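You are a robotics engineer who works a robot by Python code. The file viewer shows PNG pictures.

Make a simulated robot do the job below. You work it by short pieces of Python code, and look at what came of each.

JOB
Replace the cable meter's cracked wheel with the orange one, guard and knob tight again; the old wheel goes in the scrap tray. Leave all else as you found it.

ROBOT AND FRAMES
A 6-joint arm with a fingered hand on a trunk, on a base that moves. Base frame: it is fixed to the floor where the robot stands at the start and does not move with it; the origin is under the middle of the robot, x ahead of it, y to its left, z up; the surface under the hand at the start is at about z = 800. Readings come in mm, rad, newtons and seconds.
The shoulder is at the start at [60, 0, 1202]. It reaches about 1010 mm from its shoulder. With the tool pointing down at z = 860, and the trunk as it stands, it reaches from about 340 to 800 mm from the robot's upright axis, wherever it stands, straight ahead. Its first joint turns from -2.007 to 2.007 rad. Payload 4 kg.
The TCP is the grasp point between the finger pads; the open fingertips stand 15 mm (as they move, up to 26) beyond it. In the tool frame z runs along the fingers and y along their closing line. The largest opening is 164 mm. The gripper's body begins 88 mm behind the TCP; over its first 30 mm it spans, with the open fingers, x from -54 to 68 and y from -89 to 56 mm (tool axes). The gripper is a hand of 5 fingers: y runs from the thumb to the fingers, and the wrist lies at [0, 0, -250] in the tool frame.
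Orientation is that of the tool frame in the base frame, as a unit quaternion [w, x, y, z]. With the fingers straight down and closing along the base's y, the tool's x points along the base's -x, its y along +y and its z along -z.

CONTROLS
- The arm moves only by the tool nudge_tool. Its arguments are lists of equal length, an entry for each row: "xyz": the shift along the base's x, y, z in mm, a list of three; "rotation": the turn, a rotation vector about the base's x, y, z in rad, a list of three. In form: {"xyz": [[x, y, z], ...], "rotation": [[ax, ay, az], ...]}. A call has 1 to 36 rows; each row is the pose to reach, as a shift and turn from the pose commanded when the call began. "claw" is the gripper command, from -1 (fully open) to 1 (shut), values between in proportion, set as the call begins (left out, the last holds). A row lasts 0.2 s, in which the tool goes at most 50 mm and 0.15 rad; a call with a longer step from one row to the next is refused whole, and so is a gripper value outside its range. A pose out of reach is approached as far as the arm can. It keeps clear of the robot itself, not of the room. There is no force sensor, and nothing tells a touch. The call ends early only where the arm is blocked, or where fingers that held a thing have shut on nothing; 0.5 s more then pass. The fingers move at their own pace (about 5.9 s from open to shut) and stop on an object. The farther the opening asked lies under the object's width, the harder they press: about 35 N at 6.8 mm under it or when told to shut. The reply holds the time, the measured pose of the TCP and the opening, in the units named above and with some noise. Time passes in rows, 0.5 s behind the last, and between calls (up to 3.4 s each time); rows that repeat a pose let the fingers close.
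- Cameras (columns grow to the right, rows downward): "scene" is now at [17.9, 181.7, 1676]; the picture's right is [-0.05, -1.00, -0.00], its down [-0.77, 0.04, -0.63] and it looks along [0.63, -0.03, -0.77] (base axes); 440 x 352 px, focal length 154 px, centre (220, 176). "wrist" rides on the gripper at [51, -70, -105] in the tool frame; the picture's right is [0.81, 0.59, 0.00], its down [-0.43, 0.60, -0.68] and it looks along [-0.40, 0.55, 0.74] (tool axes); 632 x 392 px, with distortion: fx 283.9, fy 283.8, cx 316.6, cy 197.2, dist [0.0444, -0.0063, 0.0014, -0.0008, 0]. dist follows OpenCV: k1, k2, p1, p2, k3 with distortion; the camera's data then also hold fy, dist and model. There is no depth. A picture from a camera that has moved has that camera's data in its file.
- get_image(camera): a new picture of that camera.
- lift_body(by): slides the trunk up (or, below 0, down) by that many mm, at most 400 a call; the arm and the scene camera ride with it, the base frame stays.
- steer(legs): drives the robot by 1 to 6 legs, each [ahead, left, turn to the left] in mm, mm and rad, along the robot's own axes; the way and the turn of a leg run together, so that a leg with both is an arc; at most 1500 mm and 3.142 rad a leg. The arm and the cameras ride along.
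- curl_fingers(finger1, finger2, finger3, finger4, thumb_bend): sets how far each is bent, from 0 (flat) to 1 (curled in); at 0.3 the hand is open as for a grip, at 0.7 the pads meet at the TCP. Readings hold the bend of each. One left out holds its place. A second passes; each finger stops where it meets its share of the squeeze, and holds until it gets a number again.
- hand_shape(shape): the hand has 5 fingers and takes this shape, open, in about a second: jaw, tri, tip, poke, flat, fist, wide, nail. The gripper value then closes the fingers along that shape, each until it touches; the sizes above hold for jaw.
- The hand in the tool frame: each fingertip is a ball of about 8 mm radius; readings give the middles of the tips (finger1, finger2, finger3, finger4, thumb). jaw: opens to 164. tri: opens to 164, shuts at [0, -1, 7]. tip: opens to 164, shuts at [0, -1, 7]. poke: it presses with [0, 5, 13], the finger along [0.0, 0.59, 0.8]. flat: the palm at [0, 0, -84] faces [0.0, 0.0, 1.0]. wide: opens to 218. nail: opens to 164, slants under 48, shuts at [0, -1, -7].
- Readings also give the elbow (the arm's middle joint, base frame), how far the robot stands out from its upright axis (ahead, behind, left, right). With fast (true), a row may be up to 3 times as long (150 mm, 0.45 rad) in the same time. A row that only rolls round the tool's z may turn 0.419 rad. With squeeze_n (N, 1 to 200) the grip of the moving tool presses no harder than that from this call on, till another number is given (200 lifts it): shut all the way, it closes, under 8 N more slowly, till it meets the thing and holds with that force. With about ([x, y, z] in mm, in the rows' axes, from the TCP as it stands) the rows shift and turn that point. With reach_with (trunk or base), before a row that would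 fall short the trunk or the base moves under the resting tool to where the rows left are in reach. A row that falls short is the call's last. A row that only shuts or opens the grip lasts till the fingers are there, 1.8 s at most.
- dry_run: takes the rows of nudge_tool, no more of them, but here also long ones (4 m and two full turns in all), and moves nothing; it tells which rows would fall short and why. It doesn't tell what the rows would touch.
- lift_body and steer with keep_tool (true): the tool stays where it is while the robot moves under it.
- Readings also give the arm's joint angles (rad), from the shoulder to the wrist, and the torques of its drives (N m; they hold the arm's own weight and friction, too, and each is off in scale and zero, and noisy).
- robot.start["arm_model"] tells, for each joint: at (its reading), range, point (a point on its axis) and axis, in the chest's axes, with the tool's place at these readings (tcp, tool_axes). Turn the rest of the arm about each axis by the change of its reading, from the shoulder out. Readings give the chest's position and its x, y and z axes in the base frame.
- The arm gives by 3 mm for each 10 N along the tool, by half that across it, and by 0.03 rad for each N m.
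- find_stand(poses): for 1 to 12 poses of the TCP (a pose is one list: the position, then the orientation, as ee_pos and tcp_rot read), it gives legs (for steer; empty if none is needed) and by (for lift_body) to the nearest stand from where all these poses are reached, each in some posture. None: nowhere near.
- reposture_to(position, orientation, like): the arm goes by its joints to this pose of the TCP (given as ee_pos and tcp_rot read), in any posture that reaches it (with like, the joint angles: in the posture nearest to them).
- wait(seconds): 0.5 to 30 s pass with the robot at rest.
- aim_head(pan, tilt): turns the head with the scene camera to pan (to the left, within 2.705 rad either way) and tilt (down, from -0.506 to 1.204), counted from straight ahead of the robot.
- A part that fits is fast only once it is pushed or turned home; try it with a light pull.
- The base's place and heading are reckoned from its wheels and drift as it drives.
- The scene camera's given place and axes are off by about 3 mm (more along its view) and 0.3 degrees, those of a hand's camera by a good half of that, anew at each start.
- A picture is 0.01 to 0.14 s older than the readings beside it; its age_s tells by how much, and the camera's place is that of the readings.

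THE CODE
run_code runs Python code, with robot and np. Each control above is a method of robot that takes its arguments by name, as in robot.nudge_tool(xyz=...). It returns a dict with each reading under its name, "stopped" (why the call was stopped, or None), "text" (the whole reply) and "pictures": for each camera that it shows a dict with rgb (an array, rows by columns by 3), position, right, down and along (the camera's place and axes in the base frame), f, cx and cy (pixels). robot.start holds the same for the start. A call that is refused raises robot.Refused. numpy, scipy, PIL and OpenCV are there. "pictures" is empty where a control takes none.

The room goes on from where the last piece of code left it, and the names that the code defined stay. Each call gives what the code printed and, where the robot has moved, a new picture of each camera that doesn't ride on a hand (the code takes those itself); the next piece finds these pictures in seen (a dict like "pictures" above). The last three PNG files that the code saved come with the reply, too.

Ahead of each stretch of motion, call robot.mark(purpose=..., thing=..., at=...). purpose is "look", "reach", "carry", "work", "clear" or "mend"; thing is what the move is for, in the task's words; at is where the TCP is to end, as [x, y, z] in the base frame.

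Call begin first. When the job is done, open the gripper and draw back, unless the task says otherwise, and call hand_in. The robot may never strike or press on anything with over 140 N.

Request:
begin()

```text
The code runs in /workdir/runs/start0.
time_s: 0.0
ee_pos: [422.7, -298.9, 1026.0]
tcp_rot: [0.0, 0.001, 1.0, -0.001]
grip_width: 163.8
shape: jaw
bend: [0.3, 0.3, 0.3, 0.3, 0.3]
fingertips: [[85.5, -28.4, 7.2], [52.5, 72.6, 7.5], [-53.8, 72.7, 7.0], [-84.7, -27.5, 6.8], [0.4, -90.3, 7.0]]
joint angles: [0.691, 0.323, 0.0, 2.0, 0.0, 0.819, -2.26]
joint torques: [0.22, -18.08, 0.78, -5.71, -0.09, 0.05, -0.01]
elbow: [174.8, -97.8, 1523.4]
trunk travel left (down, up): [-730.0, 260.0]
robot x, y, heading: [-1.1, -2.5, -0.001]
stands out: [520.0, 337.0, 308.0, 399.0]
chest position: [0.2, -0.8, 1201.3]
chest axes: [[1.0, 0.0, -0.0009], [0.0, 1.0, 0.0002], [0.0009, -0.0002, 1.0]]
head pan, tilt: [-0.045, 0.883]
at 0 s; pictures: scene
```

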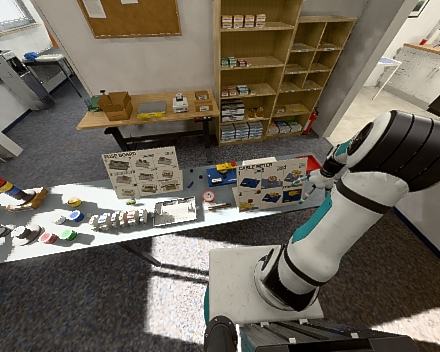

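```python
from PIL import Image
import cv2, json
print({k:v for k,v in robot.start.items() if k not in ('pictures','text')})
def save(p,name,scale=1,box=None):
    im=Image.fromarray(p['rgb'])
    if box: im=im.crop(box)
    im=im.resize((int(im.width*scale),int(im.height*scale)),Image.LANCZOS)
    im.save(name)
r=robot.get_image(camera='scene'); s0=r['pictures']['scene']
r=robot.get_image(camera='wrist'); w0=r['pictures']['wrist']
print({k:v for k,v in s0.items() if k!='rgb'});print({k:v for k,v in w0.items() if k!='rgb'})
save(s0,'a.png',3); save(s0,'b.png',7,(170,130,350,240)); save(w0,'c.png',2)
```

```text
{'stopped': None, 'time_s': 0.0, 'ee_pos': [422.7, -298.9, 1026.0], 'tcp_rot': [0.0, 0.001, 1.0, -0.001], 'grip_width': 163.8, 'shape': 'jaw', 'bend': [0.3, 0.3, 0.3, 0.3, 0.3], 'fingertips': [[85.5, -28.4, 7.2], [52.5, 72.6, 7.5], [-53.8, 72.7, 7.0], [-84.7, -27.5, 6.8], [0.4, -90.3, 7.0]], 'joint angles': [0.691, 0.323, 0.0, 2.0, 0.0, 0.819, -2.26], 'joint torques': [0.22, -18.08, 0.78, -5.71, -0.09, 0.05, -0.01], 'elbow': [174.8, -97.8, 1523.4], 'trunk travel left (down, up)': [-730.0, 260.0], 'robot x, y, heading': [-1.1, -2.5, -0.001], 'stands out': [520.0, 337.0, 308.0, 399.0], 'chest position': [0.2, -0.8, 1201.3], 'chest axes': [[1.0, 0.0, -0.0009], [0.0, 1.0, 0.0002], [0.0009, -0.0002, 1.0]], 'head pan, tilt': [-0.045, 0.883], 'arm_model': {'at': [0.69028, 0.32289, 0.0, 2.00085, -0.00017, 0.81769, -2.26107], 'range': [[-1.95477, 1.95477], [-0.31416, 2.70526], [0.0, 0.0], [0.03491, 2.56563], [-2.86234, 2.86234], [-1.41372, 1.41372], [-3.00197, 3.00197]], 'point': [[59.0, 0.2, -99.6], [58.9, 0.2, 0.4], [84.7, -21.1, 100.8], [173.4, -94.5, 322.7], [266.8, -171.6, 262.7], [421.6, -299.4, 74.9], [421.6, -299.4, 4.9]], 'axis': [[0.0009, -0.0002, -1.0], [0.6368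, 0.771, 0.0004], [0.0, 0.0, 0.0], [0.6368, 0.771, 0.0004], [0.5632, -0.4648, -0.6833], [0.6368, 0.7711, 0.0004], [0.0009, -0.0002, -1.0]], 'slides': [False, False, False, False, False, False, False], 'tcp': [421.8, -299.4, -175.1], 'tool_axes': [[-1.0, 0.0, -0.0009], [0.0, 1.0, -0.0002], [0.0009, -0.0002, -1.0]]}}
{'position': array([  17.9,  181.7, 1676. ]), 'right': array([-4.610e-02, -9.989e-01, -2.000e-04]), 'down': array([-0.7723,  0.0357, -0.6343]), 'along': array([ 0.6336, -0.0291, -0.7731]), 'f': 154.3, 'cx': 220.0, 'cy': 176.0, 'age_s': 0.034}
{'position': array([ 374.2, -369.9, 1128.7]), 'right': array([-8.087e-01,  5.883e-01,  1.000e-04]), 'down': array([0.433 , 0.5951, 0.6771]), 'along': array([ 0.3982,  0.5475, -0.7359]), 'f': 283.9, 'cx': 316.6, 'cy': 197.2, 'fy': 283.8, 'dist': array([ 0.0444, -0.0063,  0.0014, -0.0008,  0.    ]), 'model': 'radial', 'age_s': 0.032}
at 0 s; pictures: a.png, b.png, c.png
```

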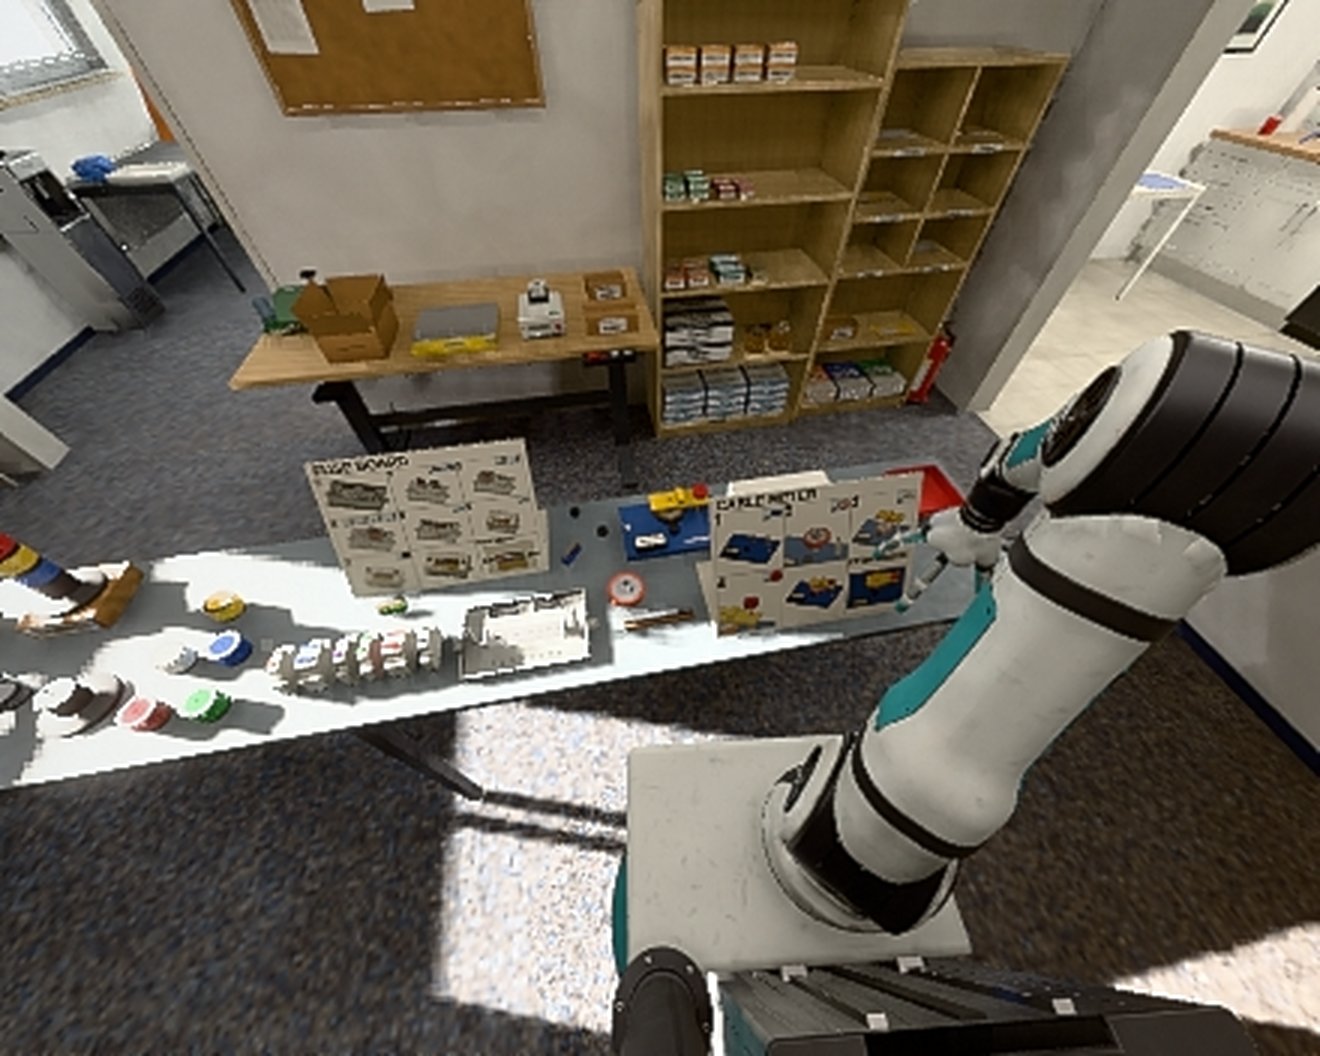

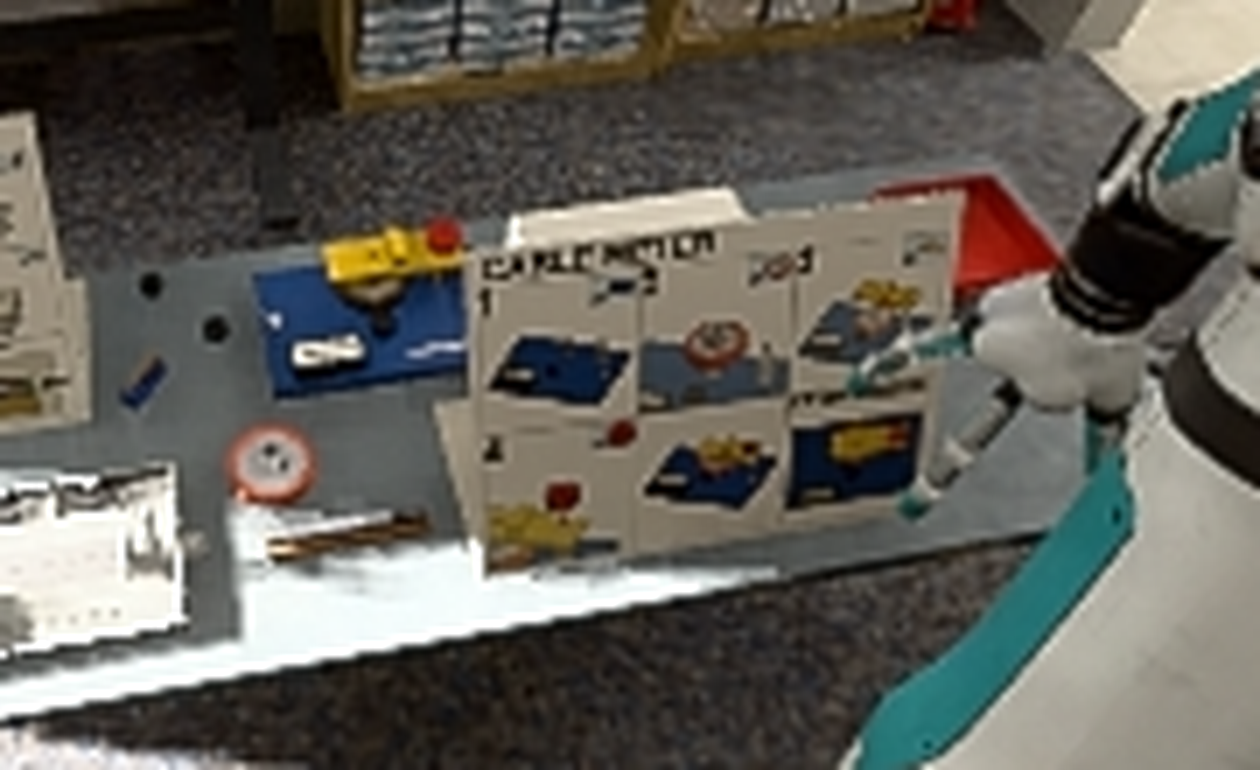

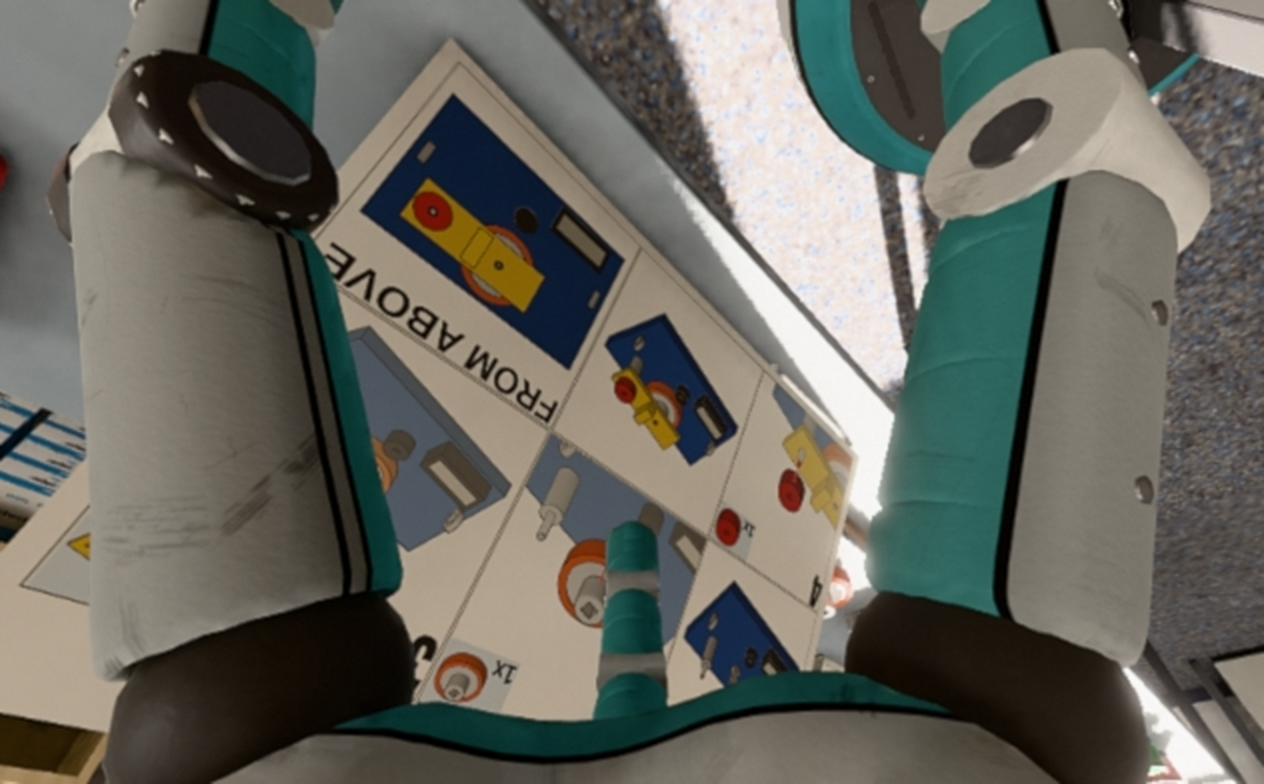

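```python
from scipy.spatial.transform import Rotation as Rot
def ray(p,u,v):
    if 'dist' in p:
        K=np.array([[p['f'],0,p['cx']],[0,p['fy'],p['cy']],[0,0,1]])
        x,y=cv2.undistortPoints(np.array([[[u,v]]],float),K,np.array(p['dist']))[0,0]
    else:
        x,y=(u-p['cx'])/p['f'],(v-p['cy'])/p['f']
    d=np.array(p['right'])*x+np.array(p['down'])*y+np.array(p['along'])
    return d/np.linalg.norm(d)
def bp(p,u,v,z):
    d=ray(p,u,v); o=np.array(p['position']); return o+d*(z-o[2])/d[2]
def proj(p,P):
    P=np.atleast_2d(np.array(P,float))-np.array(p['position'])
    c=np.stack([P@p['right'],P@p['down'],P@p['along']],-1)
    x=c[...,0]/c[...,2];y=c[...,1]/c[...,2]
    if 'dist' in p:
        k1,k2,p1,p2,k3=p['dist'];r2=x*x+y*y;k=1+k1*r2+k2*r2*r2
        x,y=x*k+2*p1*x*y+p2*(r2+2*x*x),y*k+p1*(r2+2*y*y)+2*p2*x*y
    return np.stack([p['f']*x+p['cx'],p.get('fy',p['f'])*y+p['cy']],-1)
def grab(cam,n=6):
    ps=[robot.get_image(camera=cam)['pictures'][cam] for i in range(n)]
    p=dict(ps[-1]); p['rgb']=np.mean([q['rgb'].astype(float) for q in ps],0).round().astype(np.uint8)
    for k in ('position','right','down','along'): p[k]=np.mean([q[k] for q in ps],0)
    return p
np.set_printoptions(precision=1,suppress=True)
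s0=grab('scene',8)
for n,(u,v),z in [('edge1',(0,262),800),('edge2',(320,206),800),('back1',(182,168),800),('back2',(310,153),800),('orange',(208.7,196.3),815),('plateFL',(209.5,186.5),805),('plateBL',(206,169),810),('knob',(233.3,163.7),880),('guard',(223,166.5),860),('cardBL',(239,212.5),800),('cardBR',(300,203),800),('cardTL',(237,165.5),1000),('cardTR',(307,157.5),1000),('tray',(312,155),830),('tray2',(322,167),830),('pen',(208,208.5),805),('pen2',(231,204.5),805)]:
    print(n,bp(s0,u,v,z))
save(s0,'b.png',8,(180,140,340,230))
w0=grab('wrist',6)
im=Image.fromarray(w0['rgb']).resize((632*3,392*3),Image.LANCZOS).rotate(215,Image.BICUBIC,expand=True).crop((500,350,1700,1600)); im.save('c.png')
```

```text
edge1 [ 227.  1282.2  800. ]
edge2 [ 461.1 -472.5  800. ]
back1 [828.6 436.2 800. ]
back2 [ 949.6 -614.8  800. ]
orange [556.1 230.7 815. ]
plateFL [641.3 225.8 805. ]
plateBL [800.7 251.4 810. ]
knob [779.3  51.7 880. ]
guard [774.1 125.3 860. ]
cardBL [440.4  45.4 800. ]
cardBR [ 488.1 -354.   800. ]
cardTL [ 648.6   50.6 1000. ]
cardTR [ 696.8 -396.8 1000. ]
tray [ 893.9 -593.7  830. ]
tray2 [ 762.7 -612.9  830. ]
pen [473.7 235.6 805. ]
pen2 [495.  90. 805.]
at 0 s; pictures: b.png, c.png
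```

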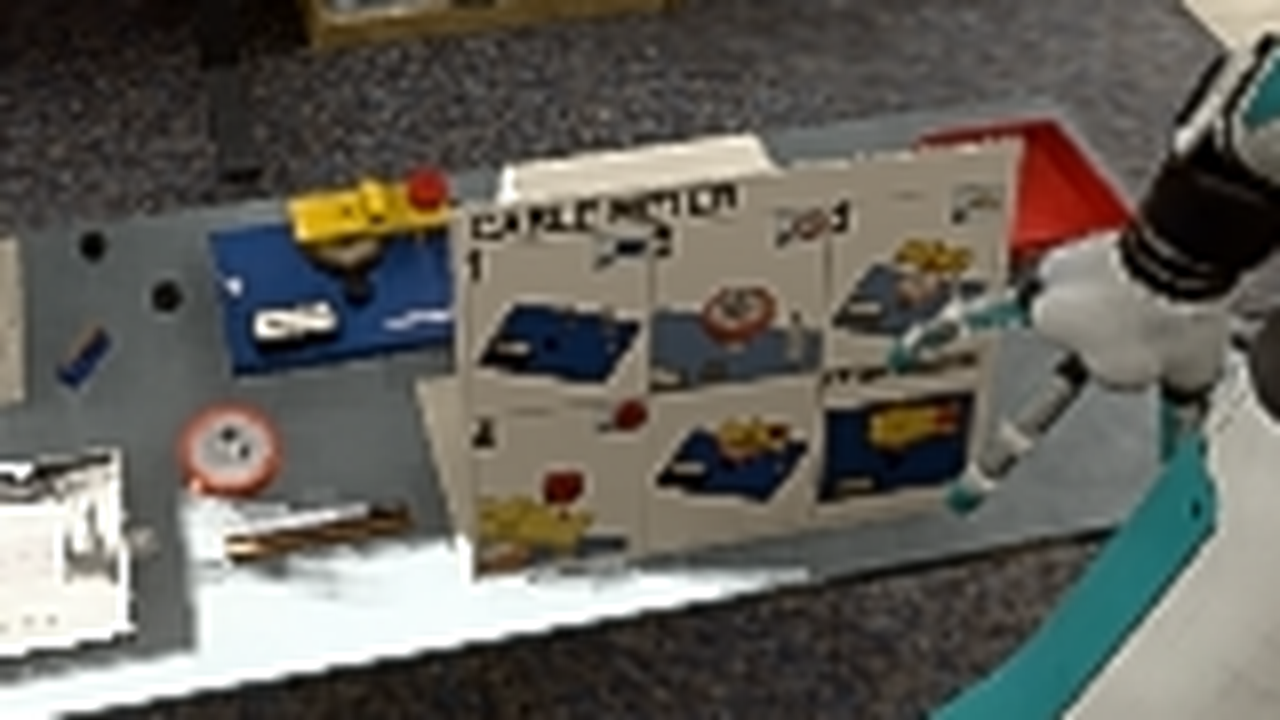

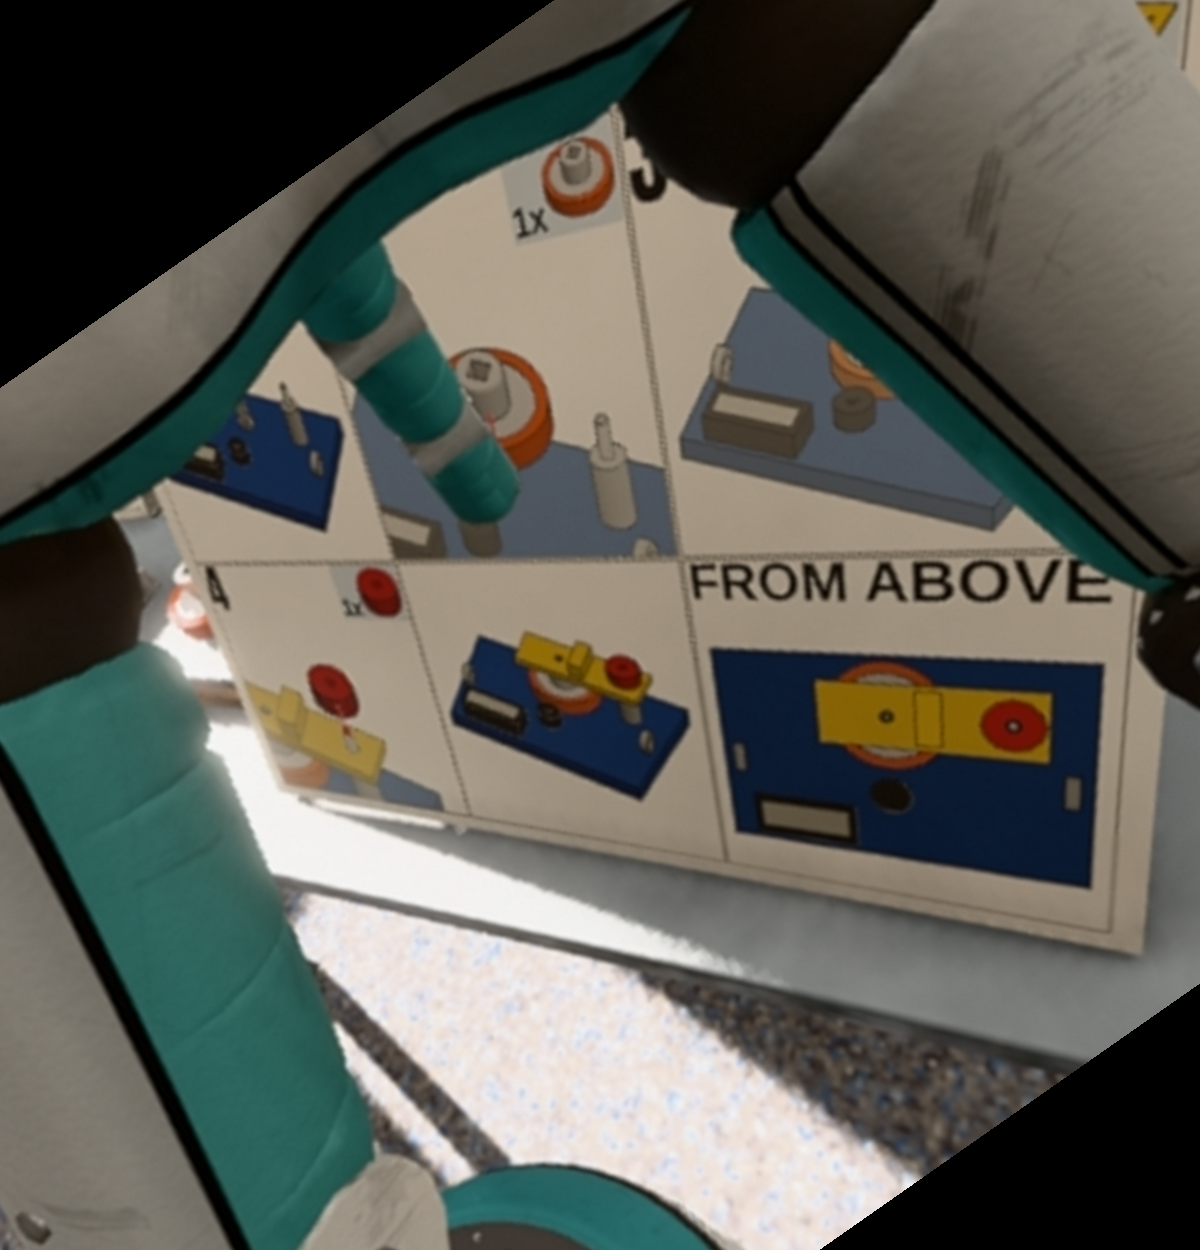

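```python
BR=bp(w0,225,19,802); BL=bp(w0,424,222,802); print(BR,BL)
# right edge direction: perpendicular to the bottom edge, in plane of rays
e=(BL-BR)/np.linalg.norm(BL-BR)
n_r=np.cross(ray(w0,225,19),ray(w0,1,272))
up=np.cross(e,n_r); up/=np.linalg.norm(up); up*=np.sign(up[2]); print(up*100)
n=np.cross(e,up)
for u,v in [(237,165.5),(307.5,157.5)]:
    d=ray(s0,u,v); o=s0['position']; print(o+d*((BR-o)@n)/(d@n))
for u,v in [(243.5,161),(274,157),(277,161.5),(242.5,165),(295,157),(312,155),(322,167)]:
    print(bp(s0,u,v,800),bp(s0,u,v,840))
def Rdown(psi): return Rot.from_euler('z',psi)*Rot.from_quat([0,1,0,0])
def q_of(R): x,y,z,w=R.as_quat(); return [w,x,y,z]
print(robot.find_stand(poses=[[775,52,880]+q_of(Rdown(0)),[775,52,1000]+q_of(Rdown(0)),[556,231,820]+q_of(Rdown(0)),[830,-520,850]+q_of(Rdown(-1))]))
```

```text
[ 483.7 -371.5  802. ] [437.7  25.9 802. ]
[45.   5.2 89.2]
[ 574.8   65.9 1079.1]
[ 619.8 -334.1 1076.6]
[881.8 -45.7 800. ] [842.4 -35.3 840. ]
[ 916.  -301.1  800. ] [ 874.9 -279.1  840. ]
[ 863.9 -311.1  800. ] [ 825.3 -288.6  840. ]
[838.6 -31.7 800. ] [801.1 -21.9 840. ]
[ 908.  -472.4  800. ] [ 867.4 -442.5  840. ]
[ 924.9 -621.2  800. ] [ 883.5 -584.5  840. ]
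[ 789.1 -641.1  800. ] [ 753.9 -603.5  840. ]
{'stopped': None, 'text': 'legs: [[300.0, -150.0, 0.0]]\nby: 0.0', 'legs': [[300.0, -150.0, 0.0]], 'by': 0.0, 'pictures': {}}
at 0 s; pictures: scene
```

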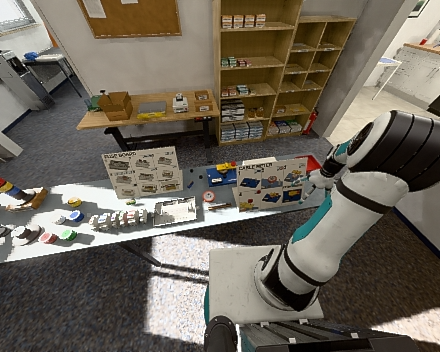

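```python
from scipy.spatial.transform import Slerp
def R_of(q): return Rot.from_quat([q[1],q[2],q[3],q[0]])
S={'p':np.array(robot.start['ee_pos']),'R':Rdown(0),'last':robot.start}
def show(r,keys=('time_s','ee_pos','grip_width','joint angles')):
    R=R_of(r['tcp_rot']); rv=(R*Rdown(0).inv())
    print({k:r[k] for k in keys if k in r},'psi %.3f'%rv.as_euler('ZYX')[0],'z',np.round(R.apply([0,0,1]),3).tolist(),'stopped',r['stopped'])
def send(P,Rs,dry=False,**kw):
    """P: absolute positions; Rs: rotvecs relative to the commanded pose"""
    xyz=[(np.array(p)-S['p']).round(3).tolist() for p in P]; rot=[np.array(v,float).round(5).tolist() for v in Rs]
    if dry: return robot.dry_run(xyz=xyz,rotation=rot)
    r=robot.nudge_tool(xyz=xyz,rotation=rot,**kw)
    S['last']=r
    if r['stopped']:
        print('STOPPED',r['text']); S['p']=np.array(r['ee_pos']); S['R']=R_of(r['tcp_rot'])
    else:
        S['p']=np.array(P[-1],float); S['R']=Rot.from_rotvec(Rs[-1])*S['R']
    return r
def path(way,step=35,n=None,rounding=3):
    pts=np.array([S['p']]+[np.array(w,float) for w in way])
    for i in range(rounding):
        if len(pts)>2:
            q=[pts[0]]
            for j in range(1,len(pts)-1):
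                a,b,c=pts[j-1],pts[j],pts[j+1]
                la,lc=np.linalg.norm(a-b),np.linalg.norm(c-b)
                q+= [b+(a-b)*min(.25,20/max(la,1e-6)), b+(c-b)*min(.25,20/max(lc,1e-6))]
            pts=np.array(q+[pts[-1]])
    s=np.r_[0,np.cumsum(np.linalg.norm(np.diff(pts,axis=0),axis=1))]
    return pts,s
def go(way,R=None,dpsi=None,step=35,rstep=0.11,nmin=1,rspan=(0,1),dry=False,quiet=False,**kw):
    pts,s=path(way)
    rv=np.zeros(3) if R is None else (R*S['R'].inv()).as_rotvec()
    if dpsi is not None: rv=np.array([0,0,dpsi])
    n=int(max(nmin,np.ceil(s[-1]/step),np.ceil(np.linalg.norm(rv)/rstep/(rspan[1]-rspan[0]))))
    t=np.arange(1,n+1)/n
    f=t-0.3*np.sin(2*np.pi*t)/(2*np.pi)
    P=np.stack([np.interp(f*s[-1],s,pts[:,k]) for k in range(3)],1)
    g=np.clip((f-rspan[0])/(rspan[1]-rspan[0]),0,1)
    r=send(P,[rv*x for x in g],dry=dry,**kw)
    if dry: print(r['text'])
    elif not quiet: show(r)
    return r
def psi_now(): return (S['R']*Rdown(0).inv()).as_euler('ZYX')[0]
robot.mark(purpose='look',thing='cable meter card',at=[450,-230,1165])
r=go([[423,-295,1100],[450,-230,1165]],R=Rdown(-0.7),rspan=(0.15,1))
w1=grab('wrist',4)
Image.fromarray(w1['rgb']).resize((632*2,392*2),Image.LANCZOS).rotate(180).save('a.png')
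```

```text
{'time_s': 2.7, 'ee_pos': [449.7, -231.8, 1163.3], 'grip_width': 163.8, 'joint angles': [0.538, 0.087, 0.0, 1.918, -0.002, 1.136, -1.408]} psi -0.698 z [-0.003, -0.003, -1.0] stopped None
at 3 s; pictures: scene, a.png
```

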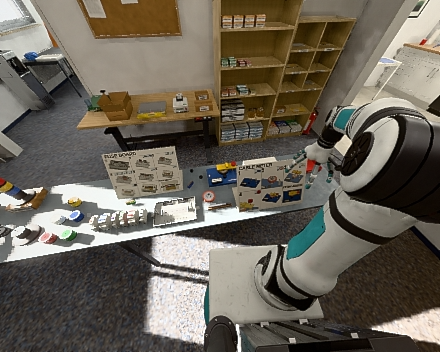

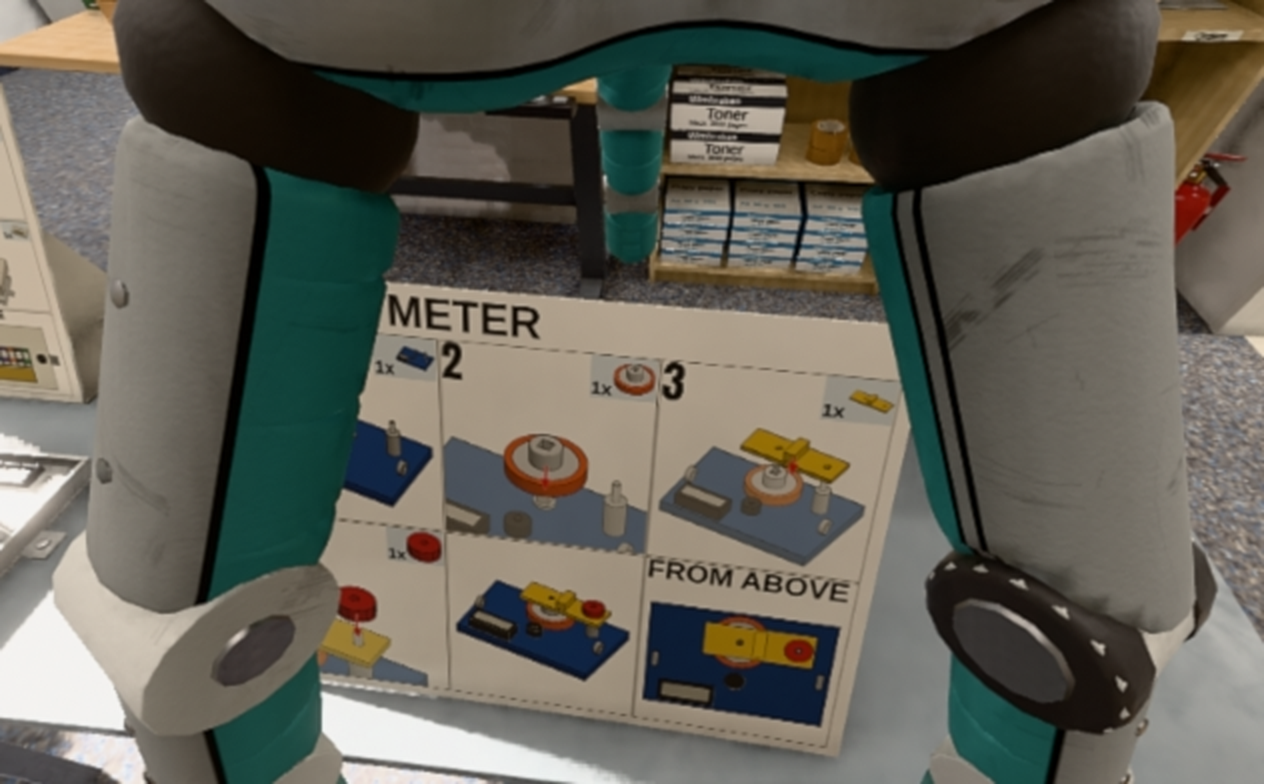

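```python
def rectify(p,o,ex,ey,w,h,sc):
    U,V=np.meshgrid(np.arange(int(w*sc))/sc,np.arange(int(h*sc))/sc)
    P=np.array(o,float)+U[...,None]*np.array(ex)+V[...,None]*np.array(ey)
    m=proj(p,P.reshape(-1,3)).reshape(U.shape+(2,)).astype(np.float32)
    return cv2.remap(p['rgb'],m[...,0]-0.5,m[...,1]-0.5,cv2.INTER_CUBIC)
w1=grab('wrist',10)
TL=BL+up*310
Image.fromarray(rectify(w1,TL-e*60,-e,-up,345,170,4.4)).save('a.png')
Image.fromarray(rectify(w0,TL-up*150,-e,-up,405,165,3.8)).save('b.png')
```

```text
at 3 s; pictures: a.png, b.png
```

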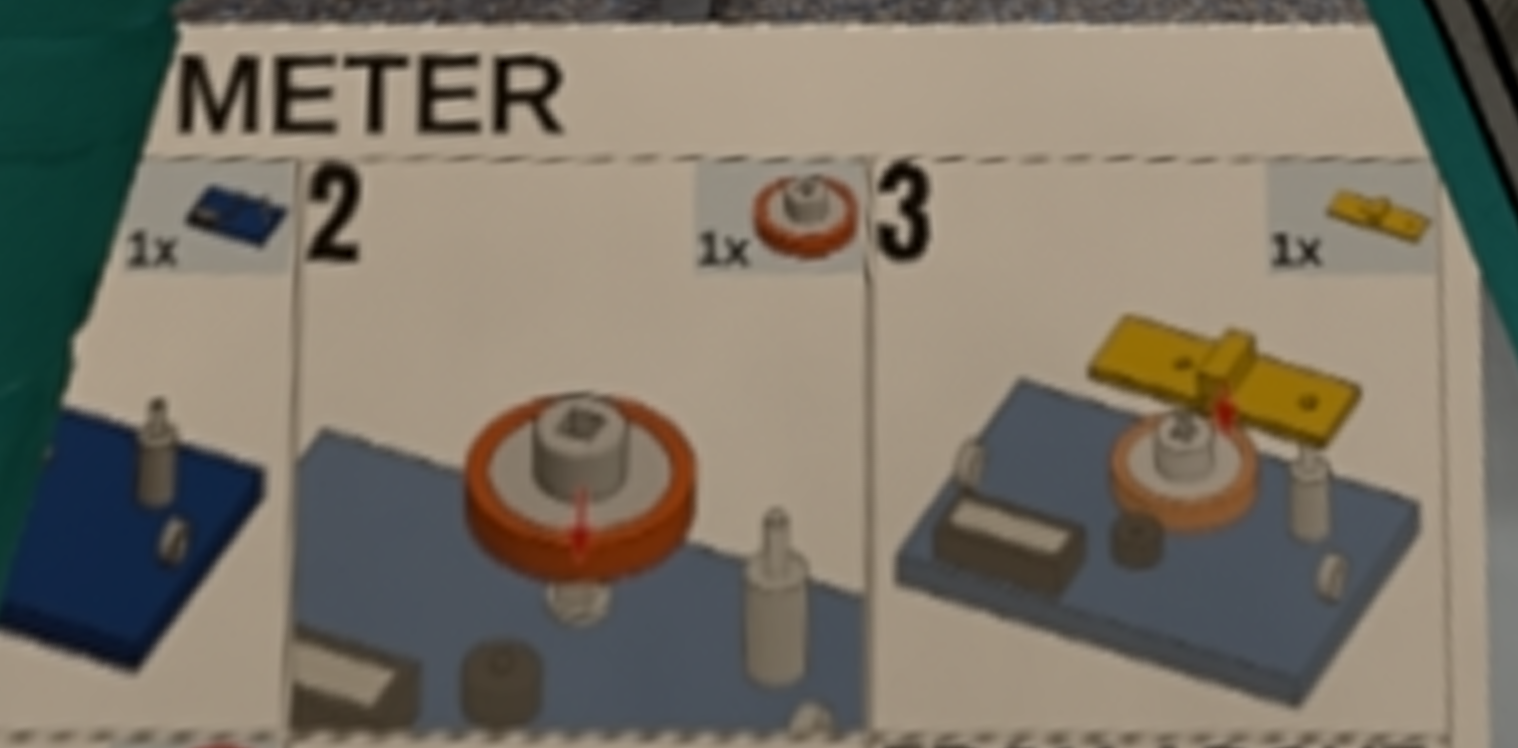

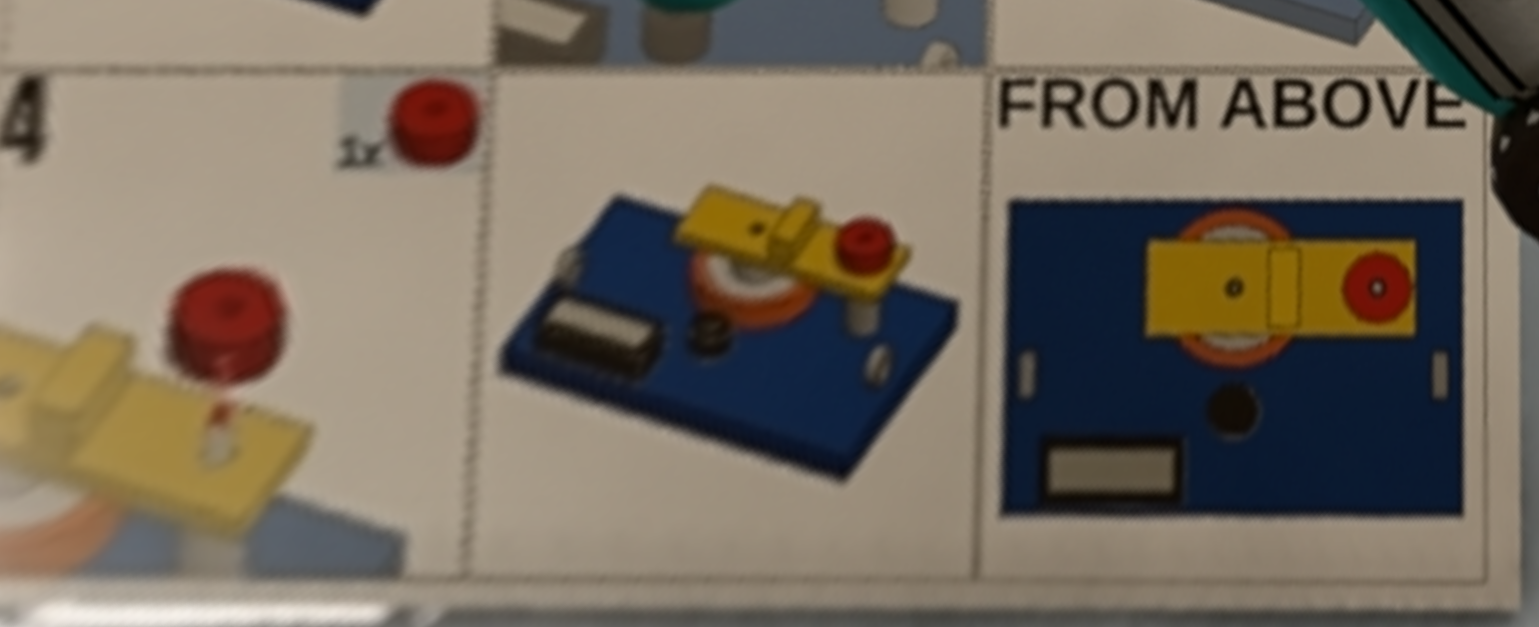

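```python
robot.mark(purpose='reach',thing='cable meter',at=[680,-330,1165])
r=robot.steer(legs=[[230,-100,0]])
print(r['text'])
S['p']=np.array(r['ee_pos']); S['R']=R_of(r['tcp_rot']); S['last']=r
w2=grab('wrist',6); s2=grab('scene',6)
Image.fromarray(w2['rgb']).resize((632*2,392*2),Image.LANCZOS).rotate(180).save('a.png')
save(s2,'b.png',5,(140,150,380,290))
```

```text
time_s: 5.1
ee_pos: [684.9, -329.0, 1163.8]
tcp_rot: [-0.001, 0.339, 0.941, -0.001]
grip_width: 163.8
shape: jaw
bend: [0.3, 0.3, 0.3, 0.3, 0.3]
fingertips: [[85.5, -28.4, 7.2], [52.5, 72.6, 7.5], [-53.8, 72.7, 7.0], [-84.7, -27.5, 6.8], [0.4, -90.3, 7.0]]
joint angles: [0.536, 0.087, 0.0, 1.92, -0.002, 1.136, -1.408]
joint torques: [-0.07, -15.45, 0.63, -6.89, -0.07, 0.08, -0.04]
elbow: [355.8, -134.6, 1551.5]
trunk travel left (down, up): [-730.0, 260.0]
robot x, y, heading: [234.6, -98.4, 0.005]
stands out: [548.0, 333.0, 308.0, 320.0]
chest position: [235.6, -99.3, 1200.8]
chest axes: [[1.0, 0.0051, -0.0011], [-0.0051, 1.0, -0.0001], [0.0011, 0.0001, 1.0]]
head pan, tilt: [-0.045, 0.883]
at 5 s; pictures: scene, a.png, b.png
```

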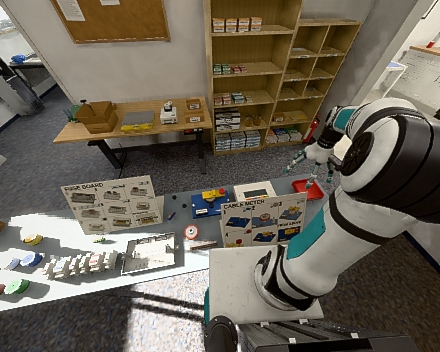

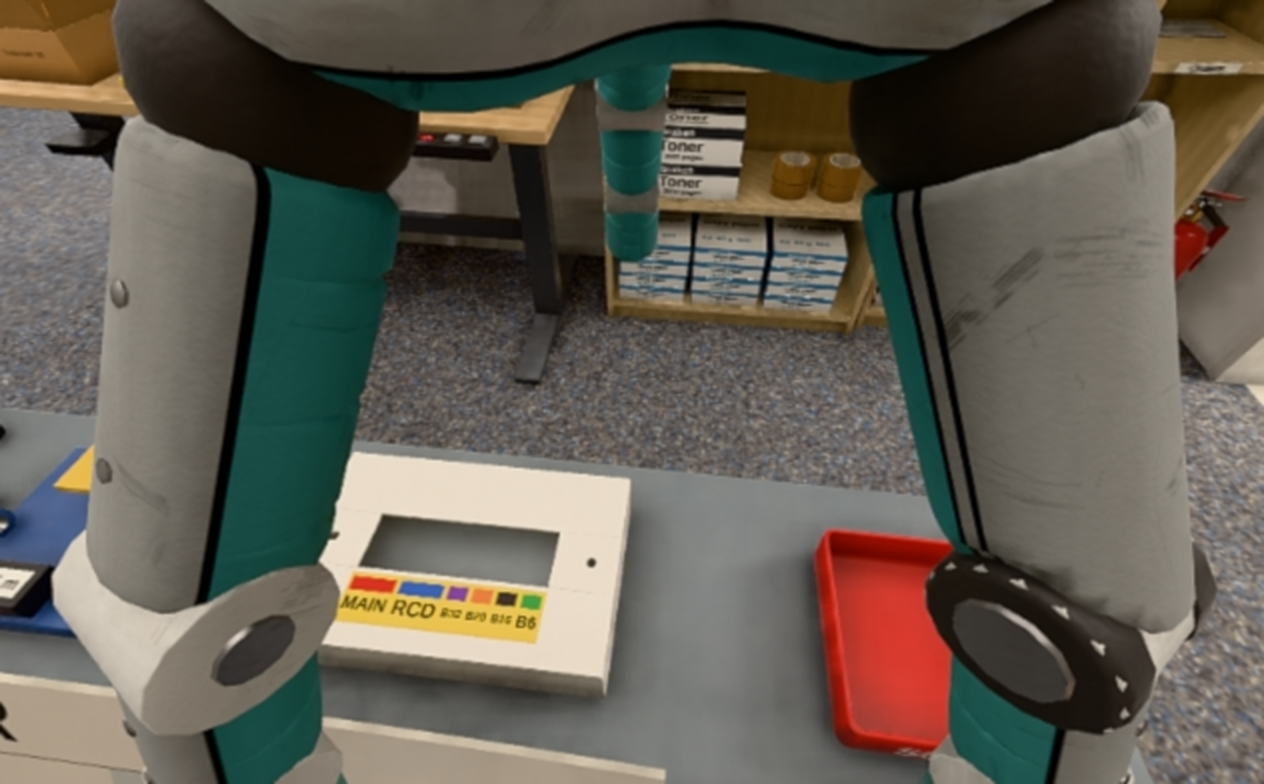

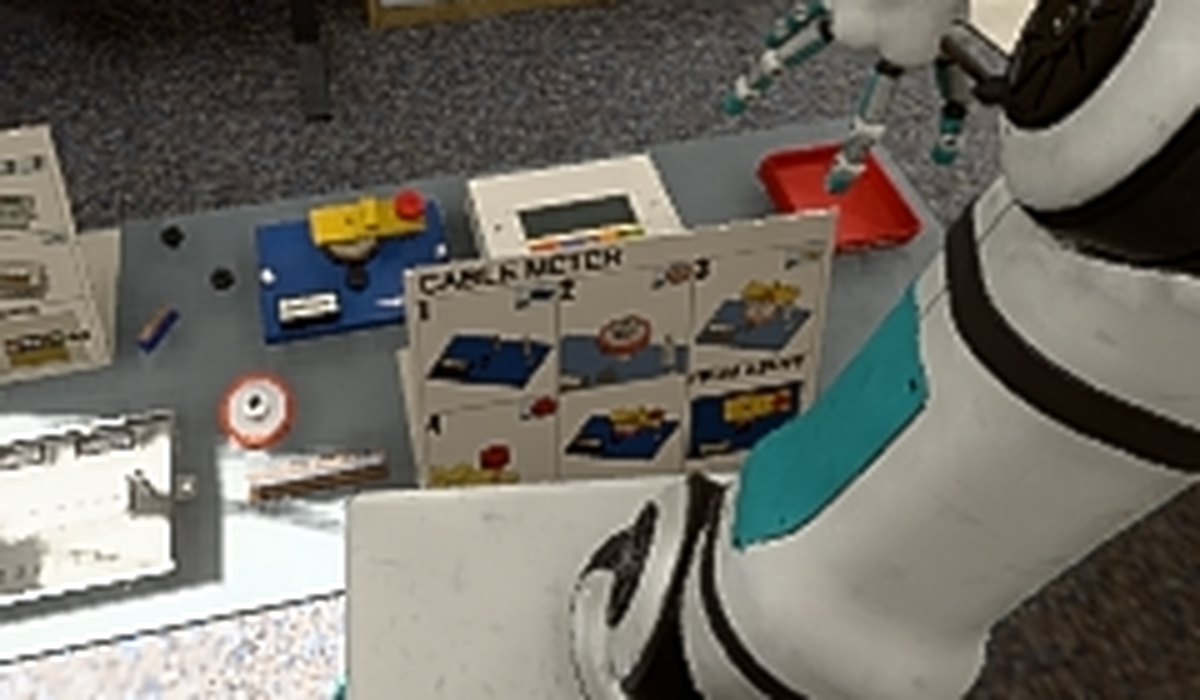

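```python
print(bp(s2,140+409/5,150+206/5,885),bp(s2,140+256/5,150+410/5,815),bp(s2,140+840/5,150+198/5,815))
robot.mark(purpose='reach',thing='knob',at=[775,52,890])
r=go([[745,-120,1160],[745,110,1060]],R=Rdown(-0.95))
w3=grab('wrist',8)
Image.fromarray(w3['rgb']).resize((632*2,392*2),Image.LANCZOS).rotate(180).save('a.png')
```

```text
[778.8  49.6 885. ] [561.2 229.9 815. ] [ 814.6 -533.6  815. ]
{'time_s': 8.3, 'ee_pos': [744.3, 111.4, 1059.3], 'grip_width': 163.8, 'joint angles': [-0.433, 0.323, 0.0, 1.895, -0.005, 0.922, -0.18]} psi -0.950 z [0.002, -0.005, -1.0] stopped None
at 8 s; pictures: scene, a.png
```

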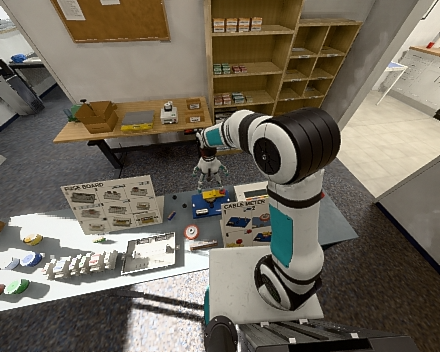

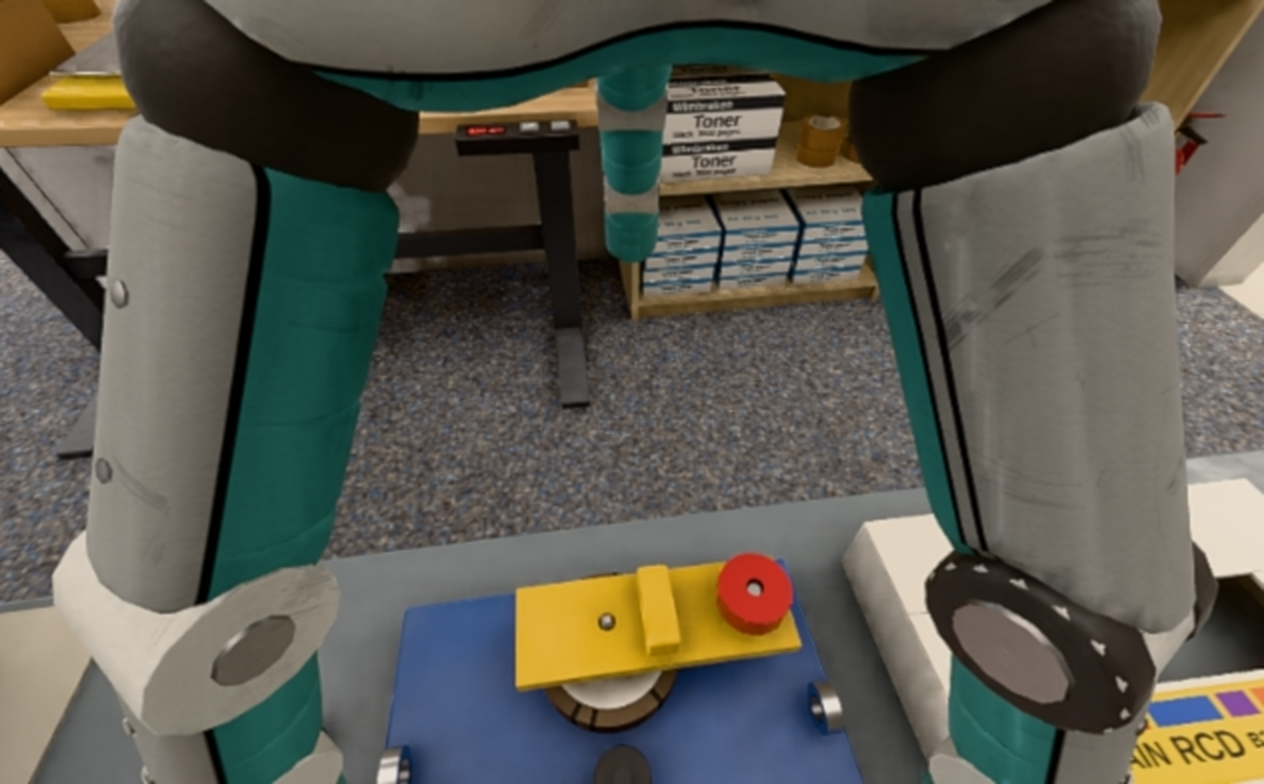

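```python
s3=grab('scene',8)
r=go([[778,75,975]],R=Rdown(-2.45),rstep=0.11)
w4=grab('wrist',8)
save(w4,'a.png',2)
save(w3,'b.png',6,(200,0,450,130))
```

```text
{'time_s': 11.7, 'ee_pos': [778.1, 75.2, 974.4], 'grip_width': 163.8, 'joint angles': [-0.339, 0.506, 0.0, 1.874, 0.002, 0.761, 1.222]} psi -2.450 z [0.0, 0.0, -1.0] stopped None
at 12 s; pictures: scene, a.png, b.png
```

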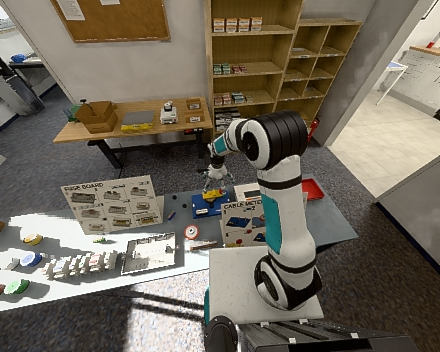

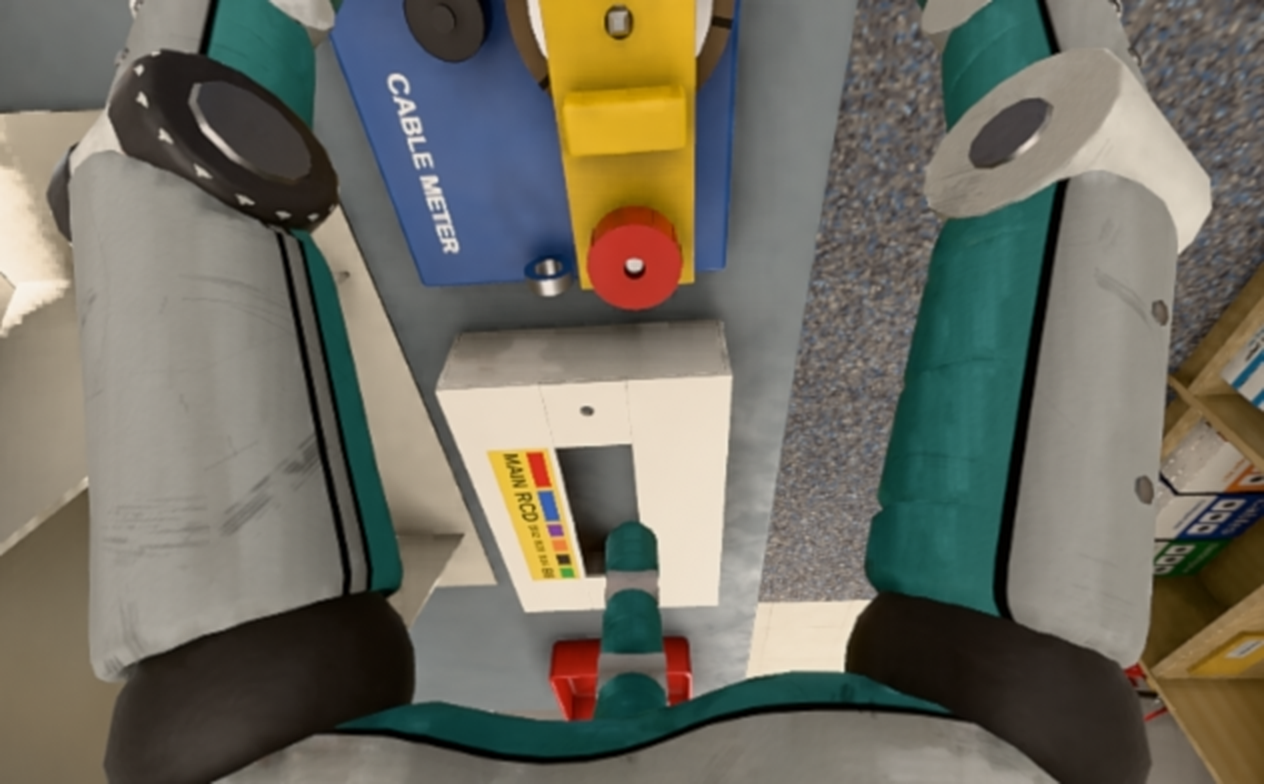

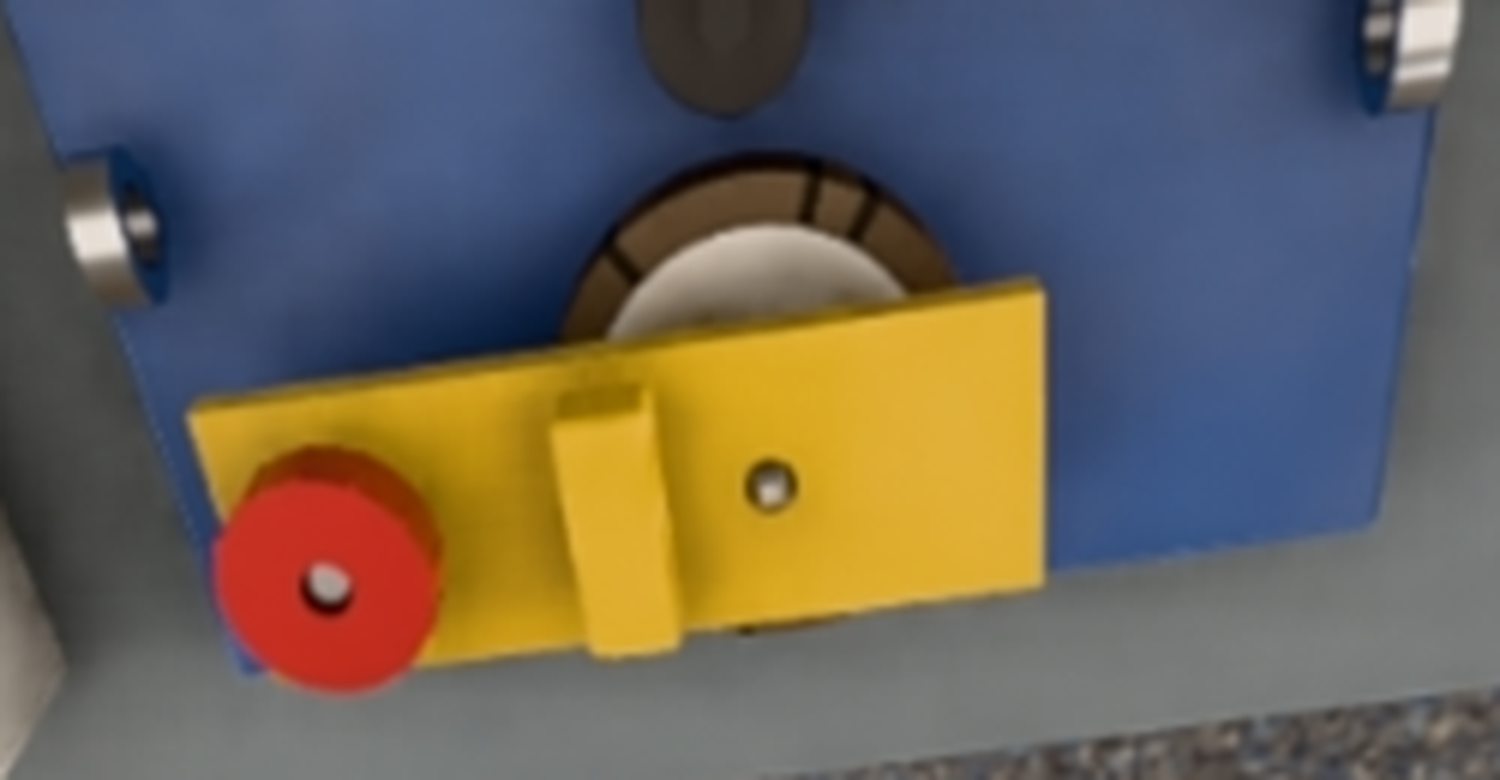

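```python
def tri(*obs):
    A=np.zeros((3,3));b=np.zeros(3);L=[]
    for p,u,v in obs:
        d=ray(p,u,v);M=np.eye(3)-np.outer(d,d);A+=M;b+=M@p['position'];L.append((M,p['position']))
    X=np.linalg.solve(A,b); return X,[round(float(np.linalg.norm(M@(X-o))),1) for M,o in L]
f3=lambda x,y:(w3,200+x/6,y/6)
f4=lambda x,y:(w4,x/2,y/2)
for n,a,b in [('knobtop',(327,587),(634.5,267.5)),('ghole',(771,485),(619,21)),('gFR',(188,414),(581,290)),('hFR',(551,426),(567,156)),('hBR',(592,658),(686,150)),('plateBR',(243,674),(725,268)),('hFL',(654,415),(562,104)),('hBL',(683,650),(686,97))]:
    print(n,tri(f3(*a),f4(*b)))
print('coverBL',tri((w3,632-862/2,392-522/2),f4(732,375)))
save(w4,'a.png',6,(190,0,400,165))
print(w3['position'],w4['position'])
rs=[robot.get_image(camera='wrist') for i in range(4)]
print(rs[0].keys()); print(rs[0]['text'])
for q in rs: print(q['pictures']['wrist']['position'],q['pictures']['wrist']['along']*1000)
```

```text
knobtop (array([780.5,  46.2, 881.3]), [1.9, 1.9])
ghole (array([770.6, 122.5, 863.5]), [2.3, 2.3])
gFR (array([758.5,  23.7, 864.2]), [1.9, 1.9])
hFR (array([754.9,  86.3, 880.2]), [2.1, 2.1])
hBR (array([795.2,  90.3, 877.6]), [1.8, 1.8])
plateBR (array([831.4,   7.8, 809.6]), [1.9, 1.9])
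hFL (array([753.4, 102.6, 880.3]), [1.8, 1.8])
hBL (array([793.1, 106.7, 879. ]), [2.0, 2.0])
coverBL (array([838.6, -35.7, 845.9]), [1.7, 1.7])
[ 658.4  110.5 1164.3] [ 772.1  161.  1078.1]
dict_keys(['stopped', 'text', 'taken', 'pictures'])
taken
[ 772.1  161.  1078.1] [  41.2 -674.6 -737.1]
[ 772.1  161.  1078.1] [  41.2 -674.6 -737.1]
[ 772.1  161.  1078.1] [  41.2 -674.6 -737.1]
[ 772.1  161.  1078.1] [  41.2 -674.6 -737.1]
at 12 s; pictures: a.png
```

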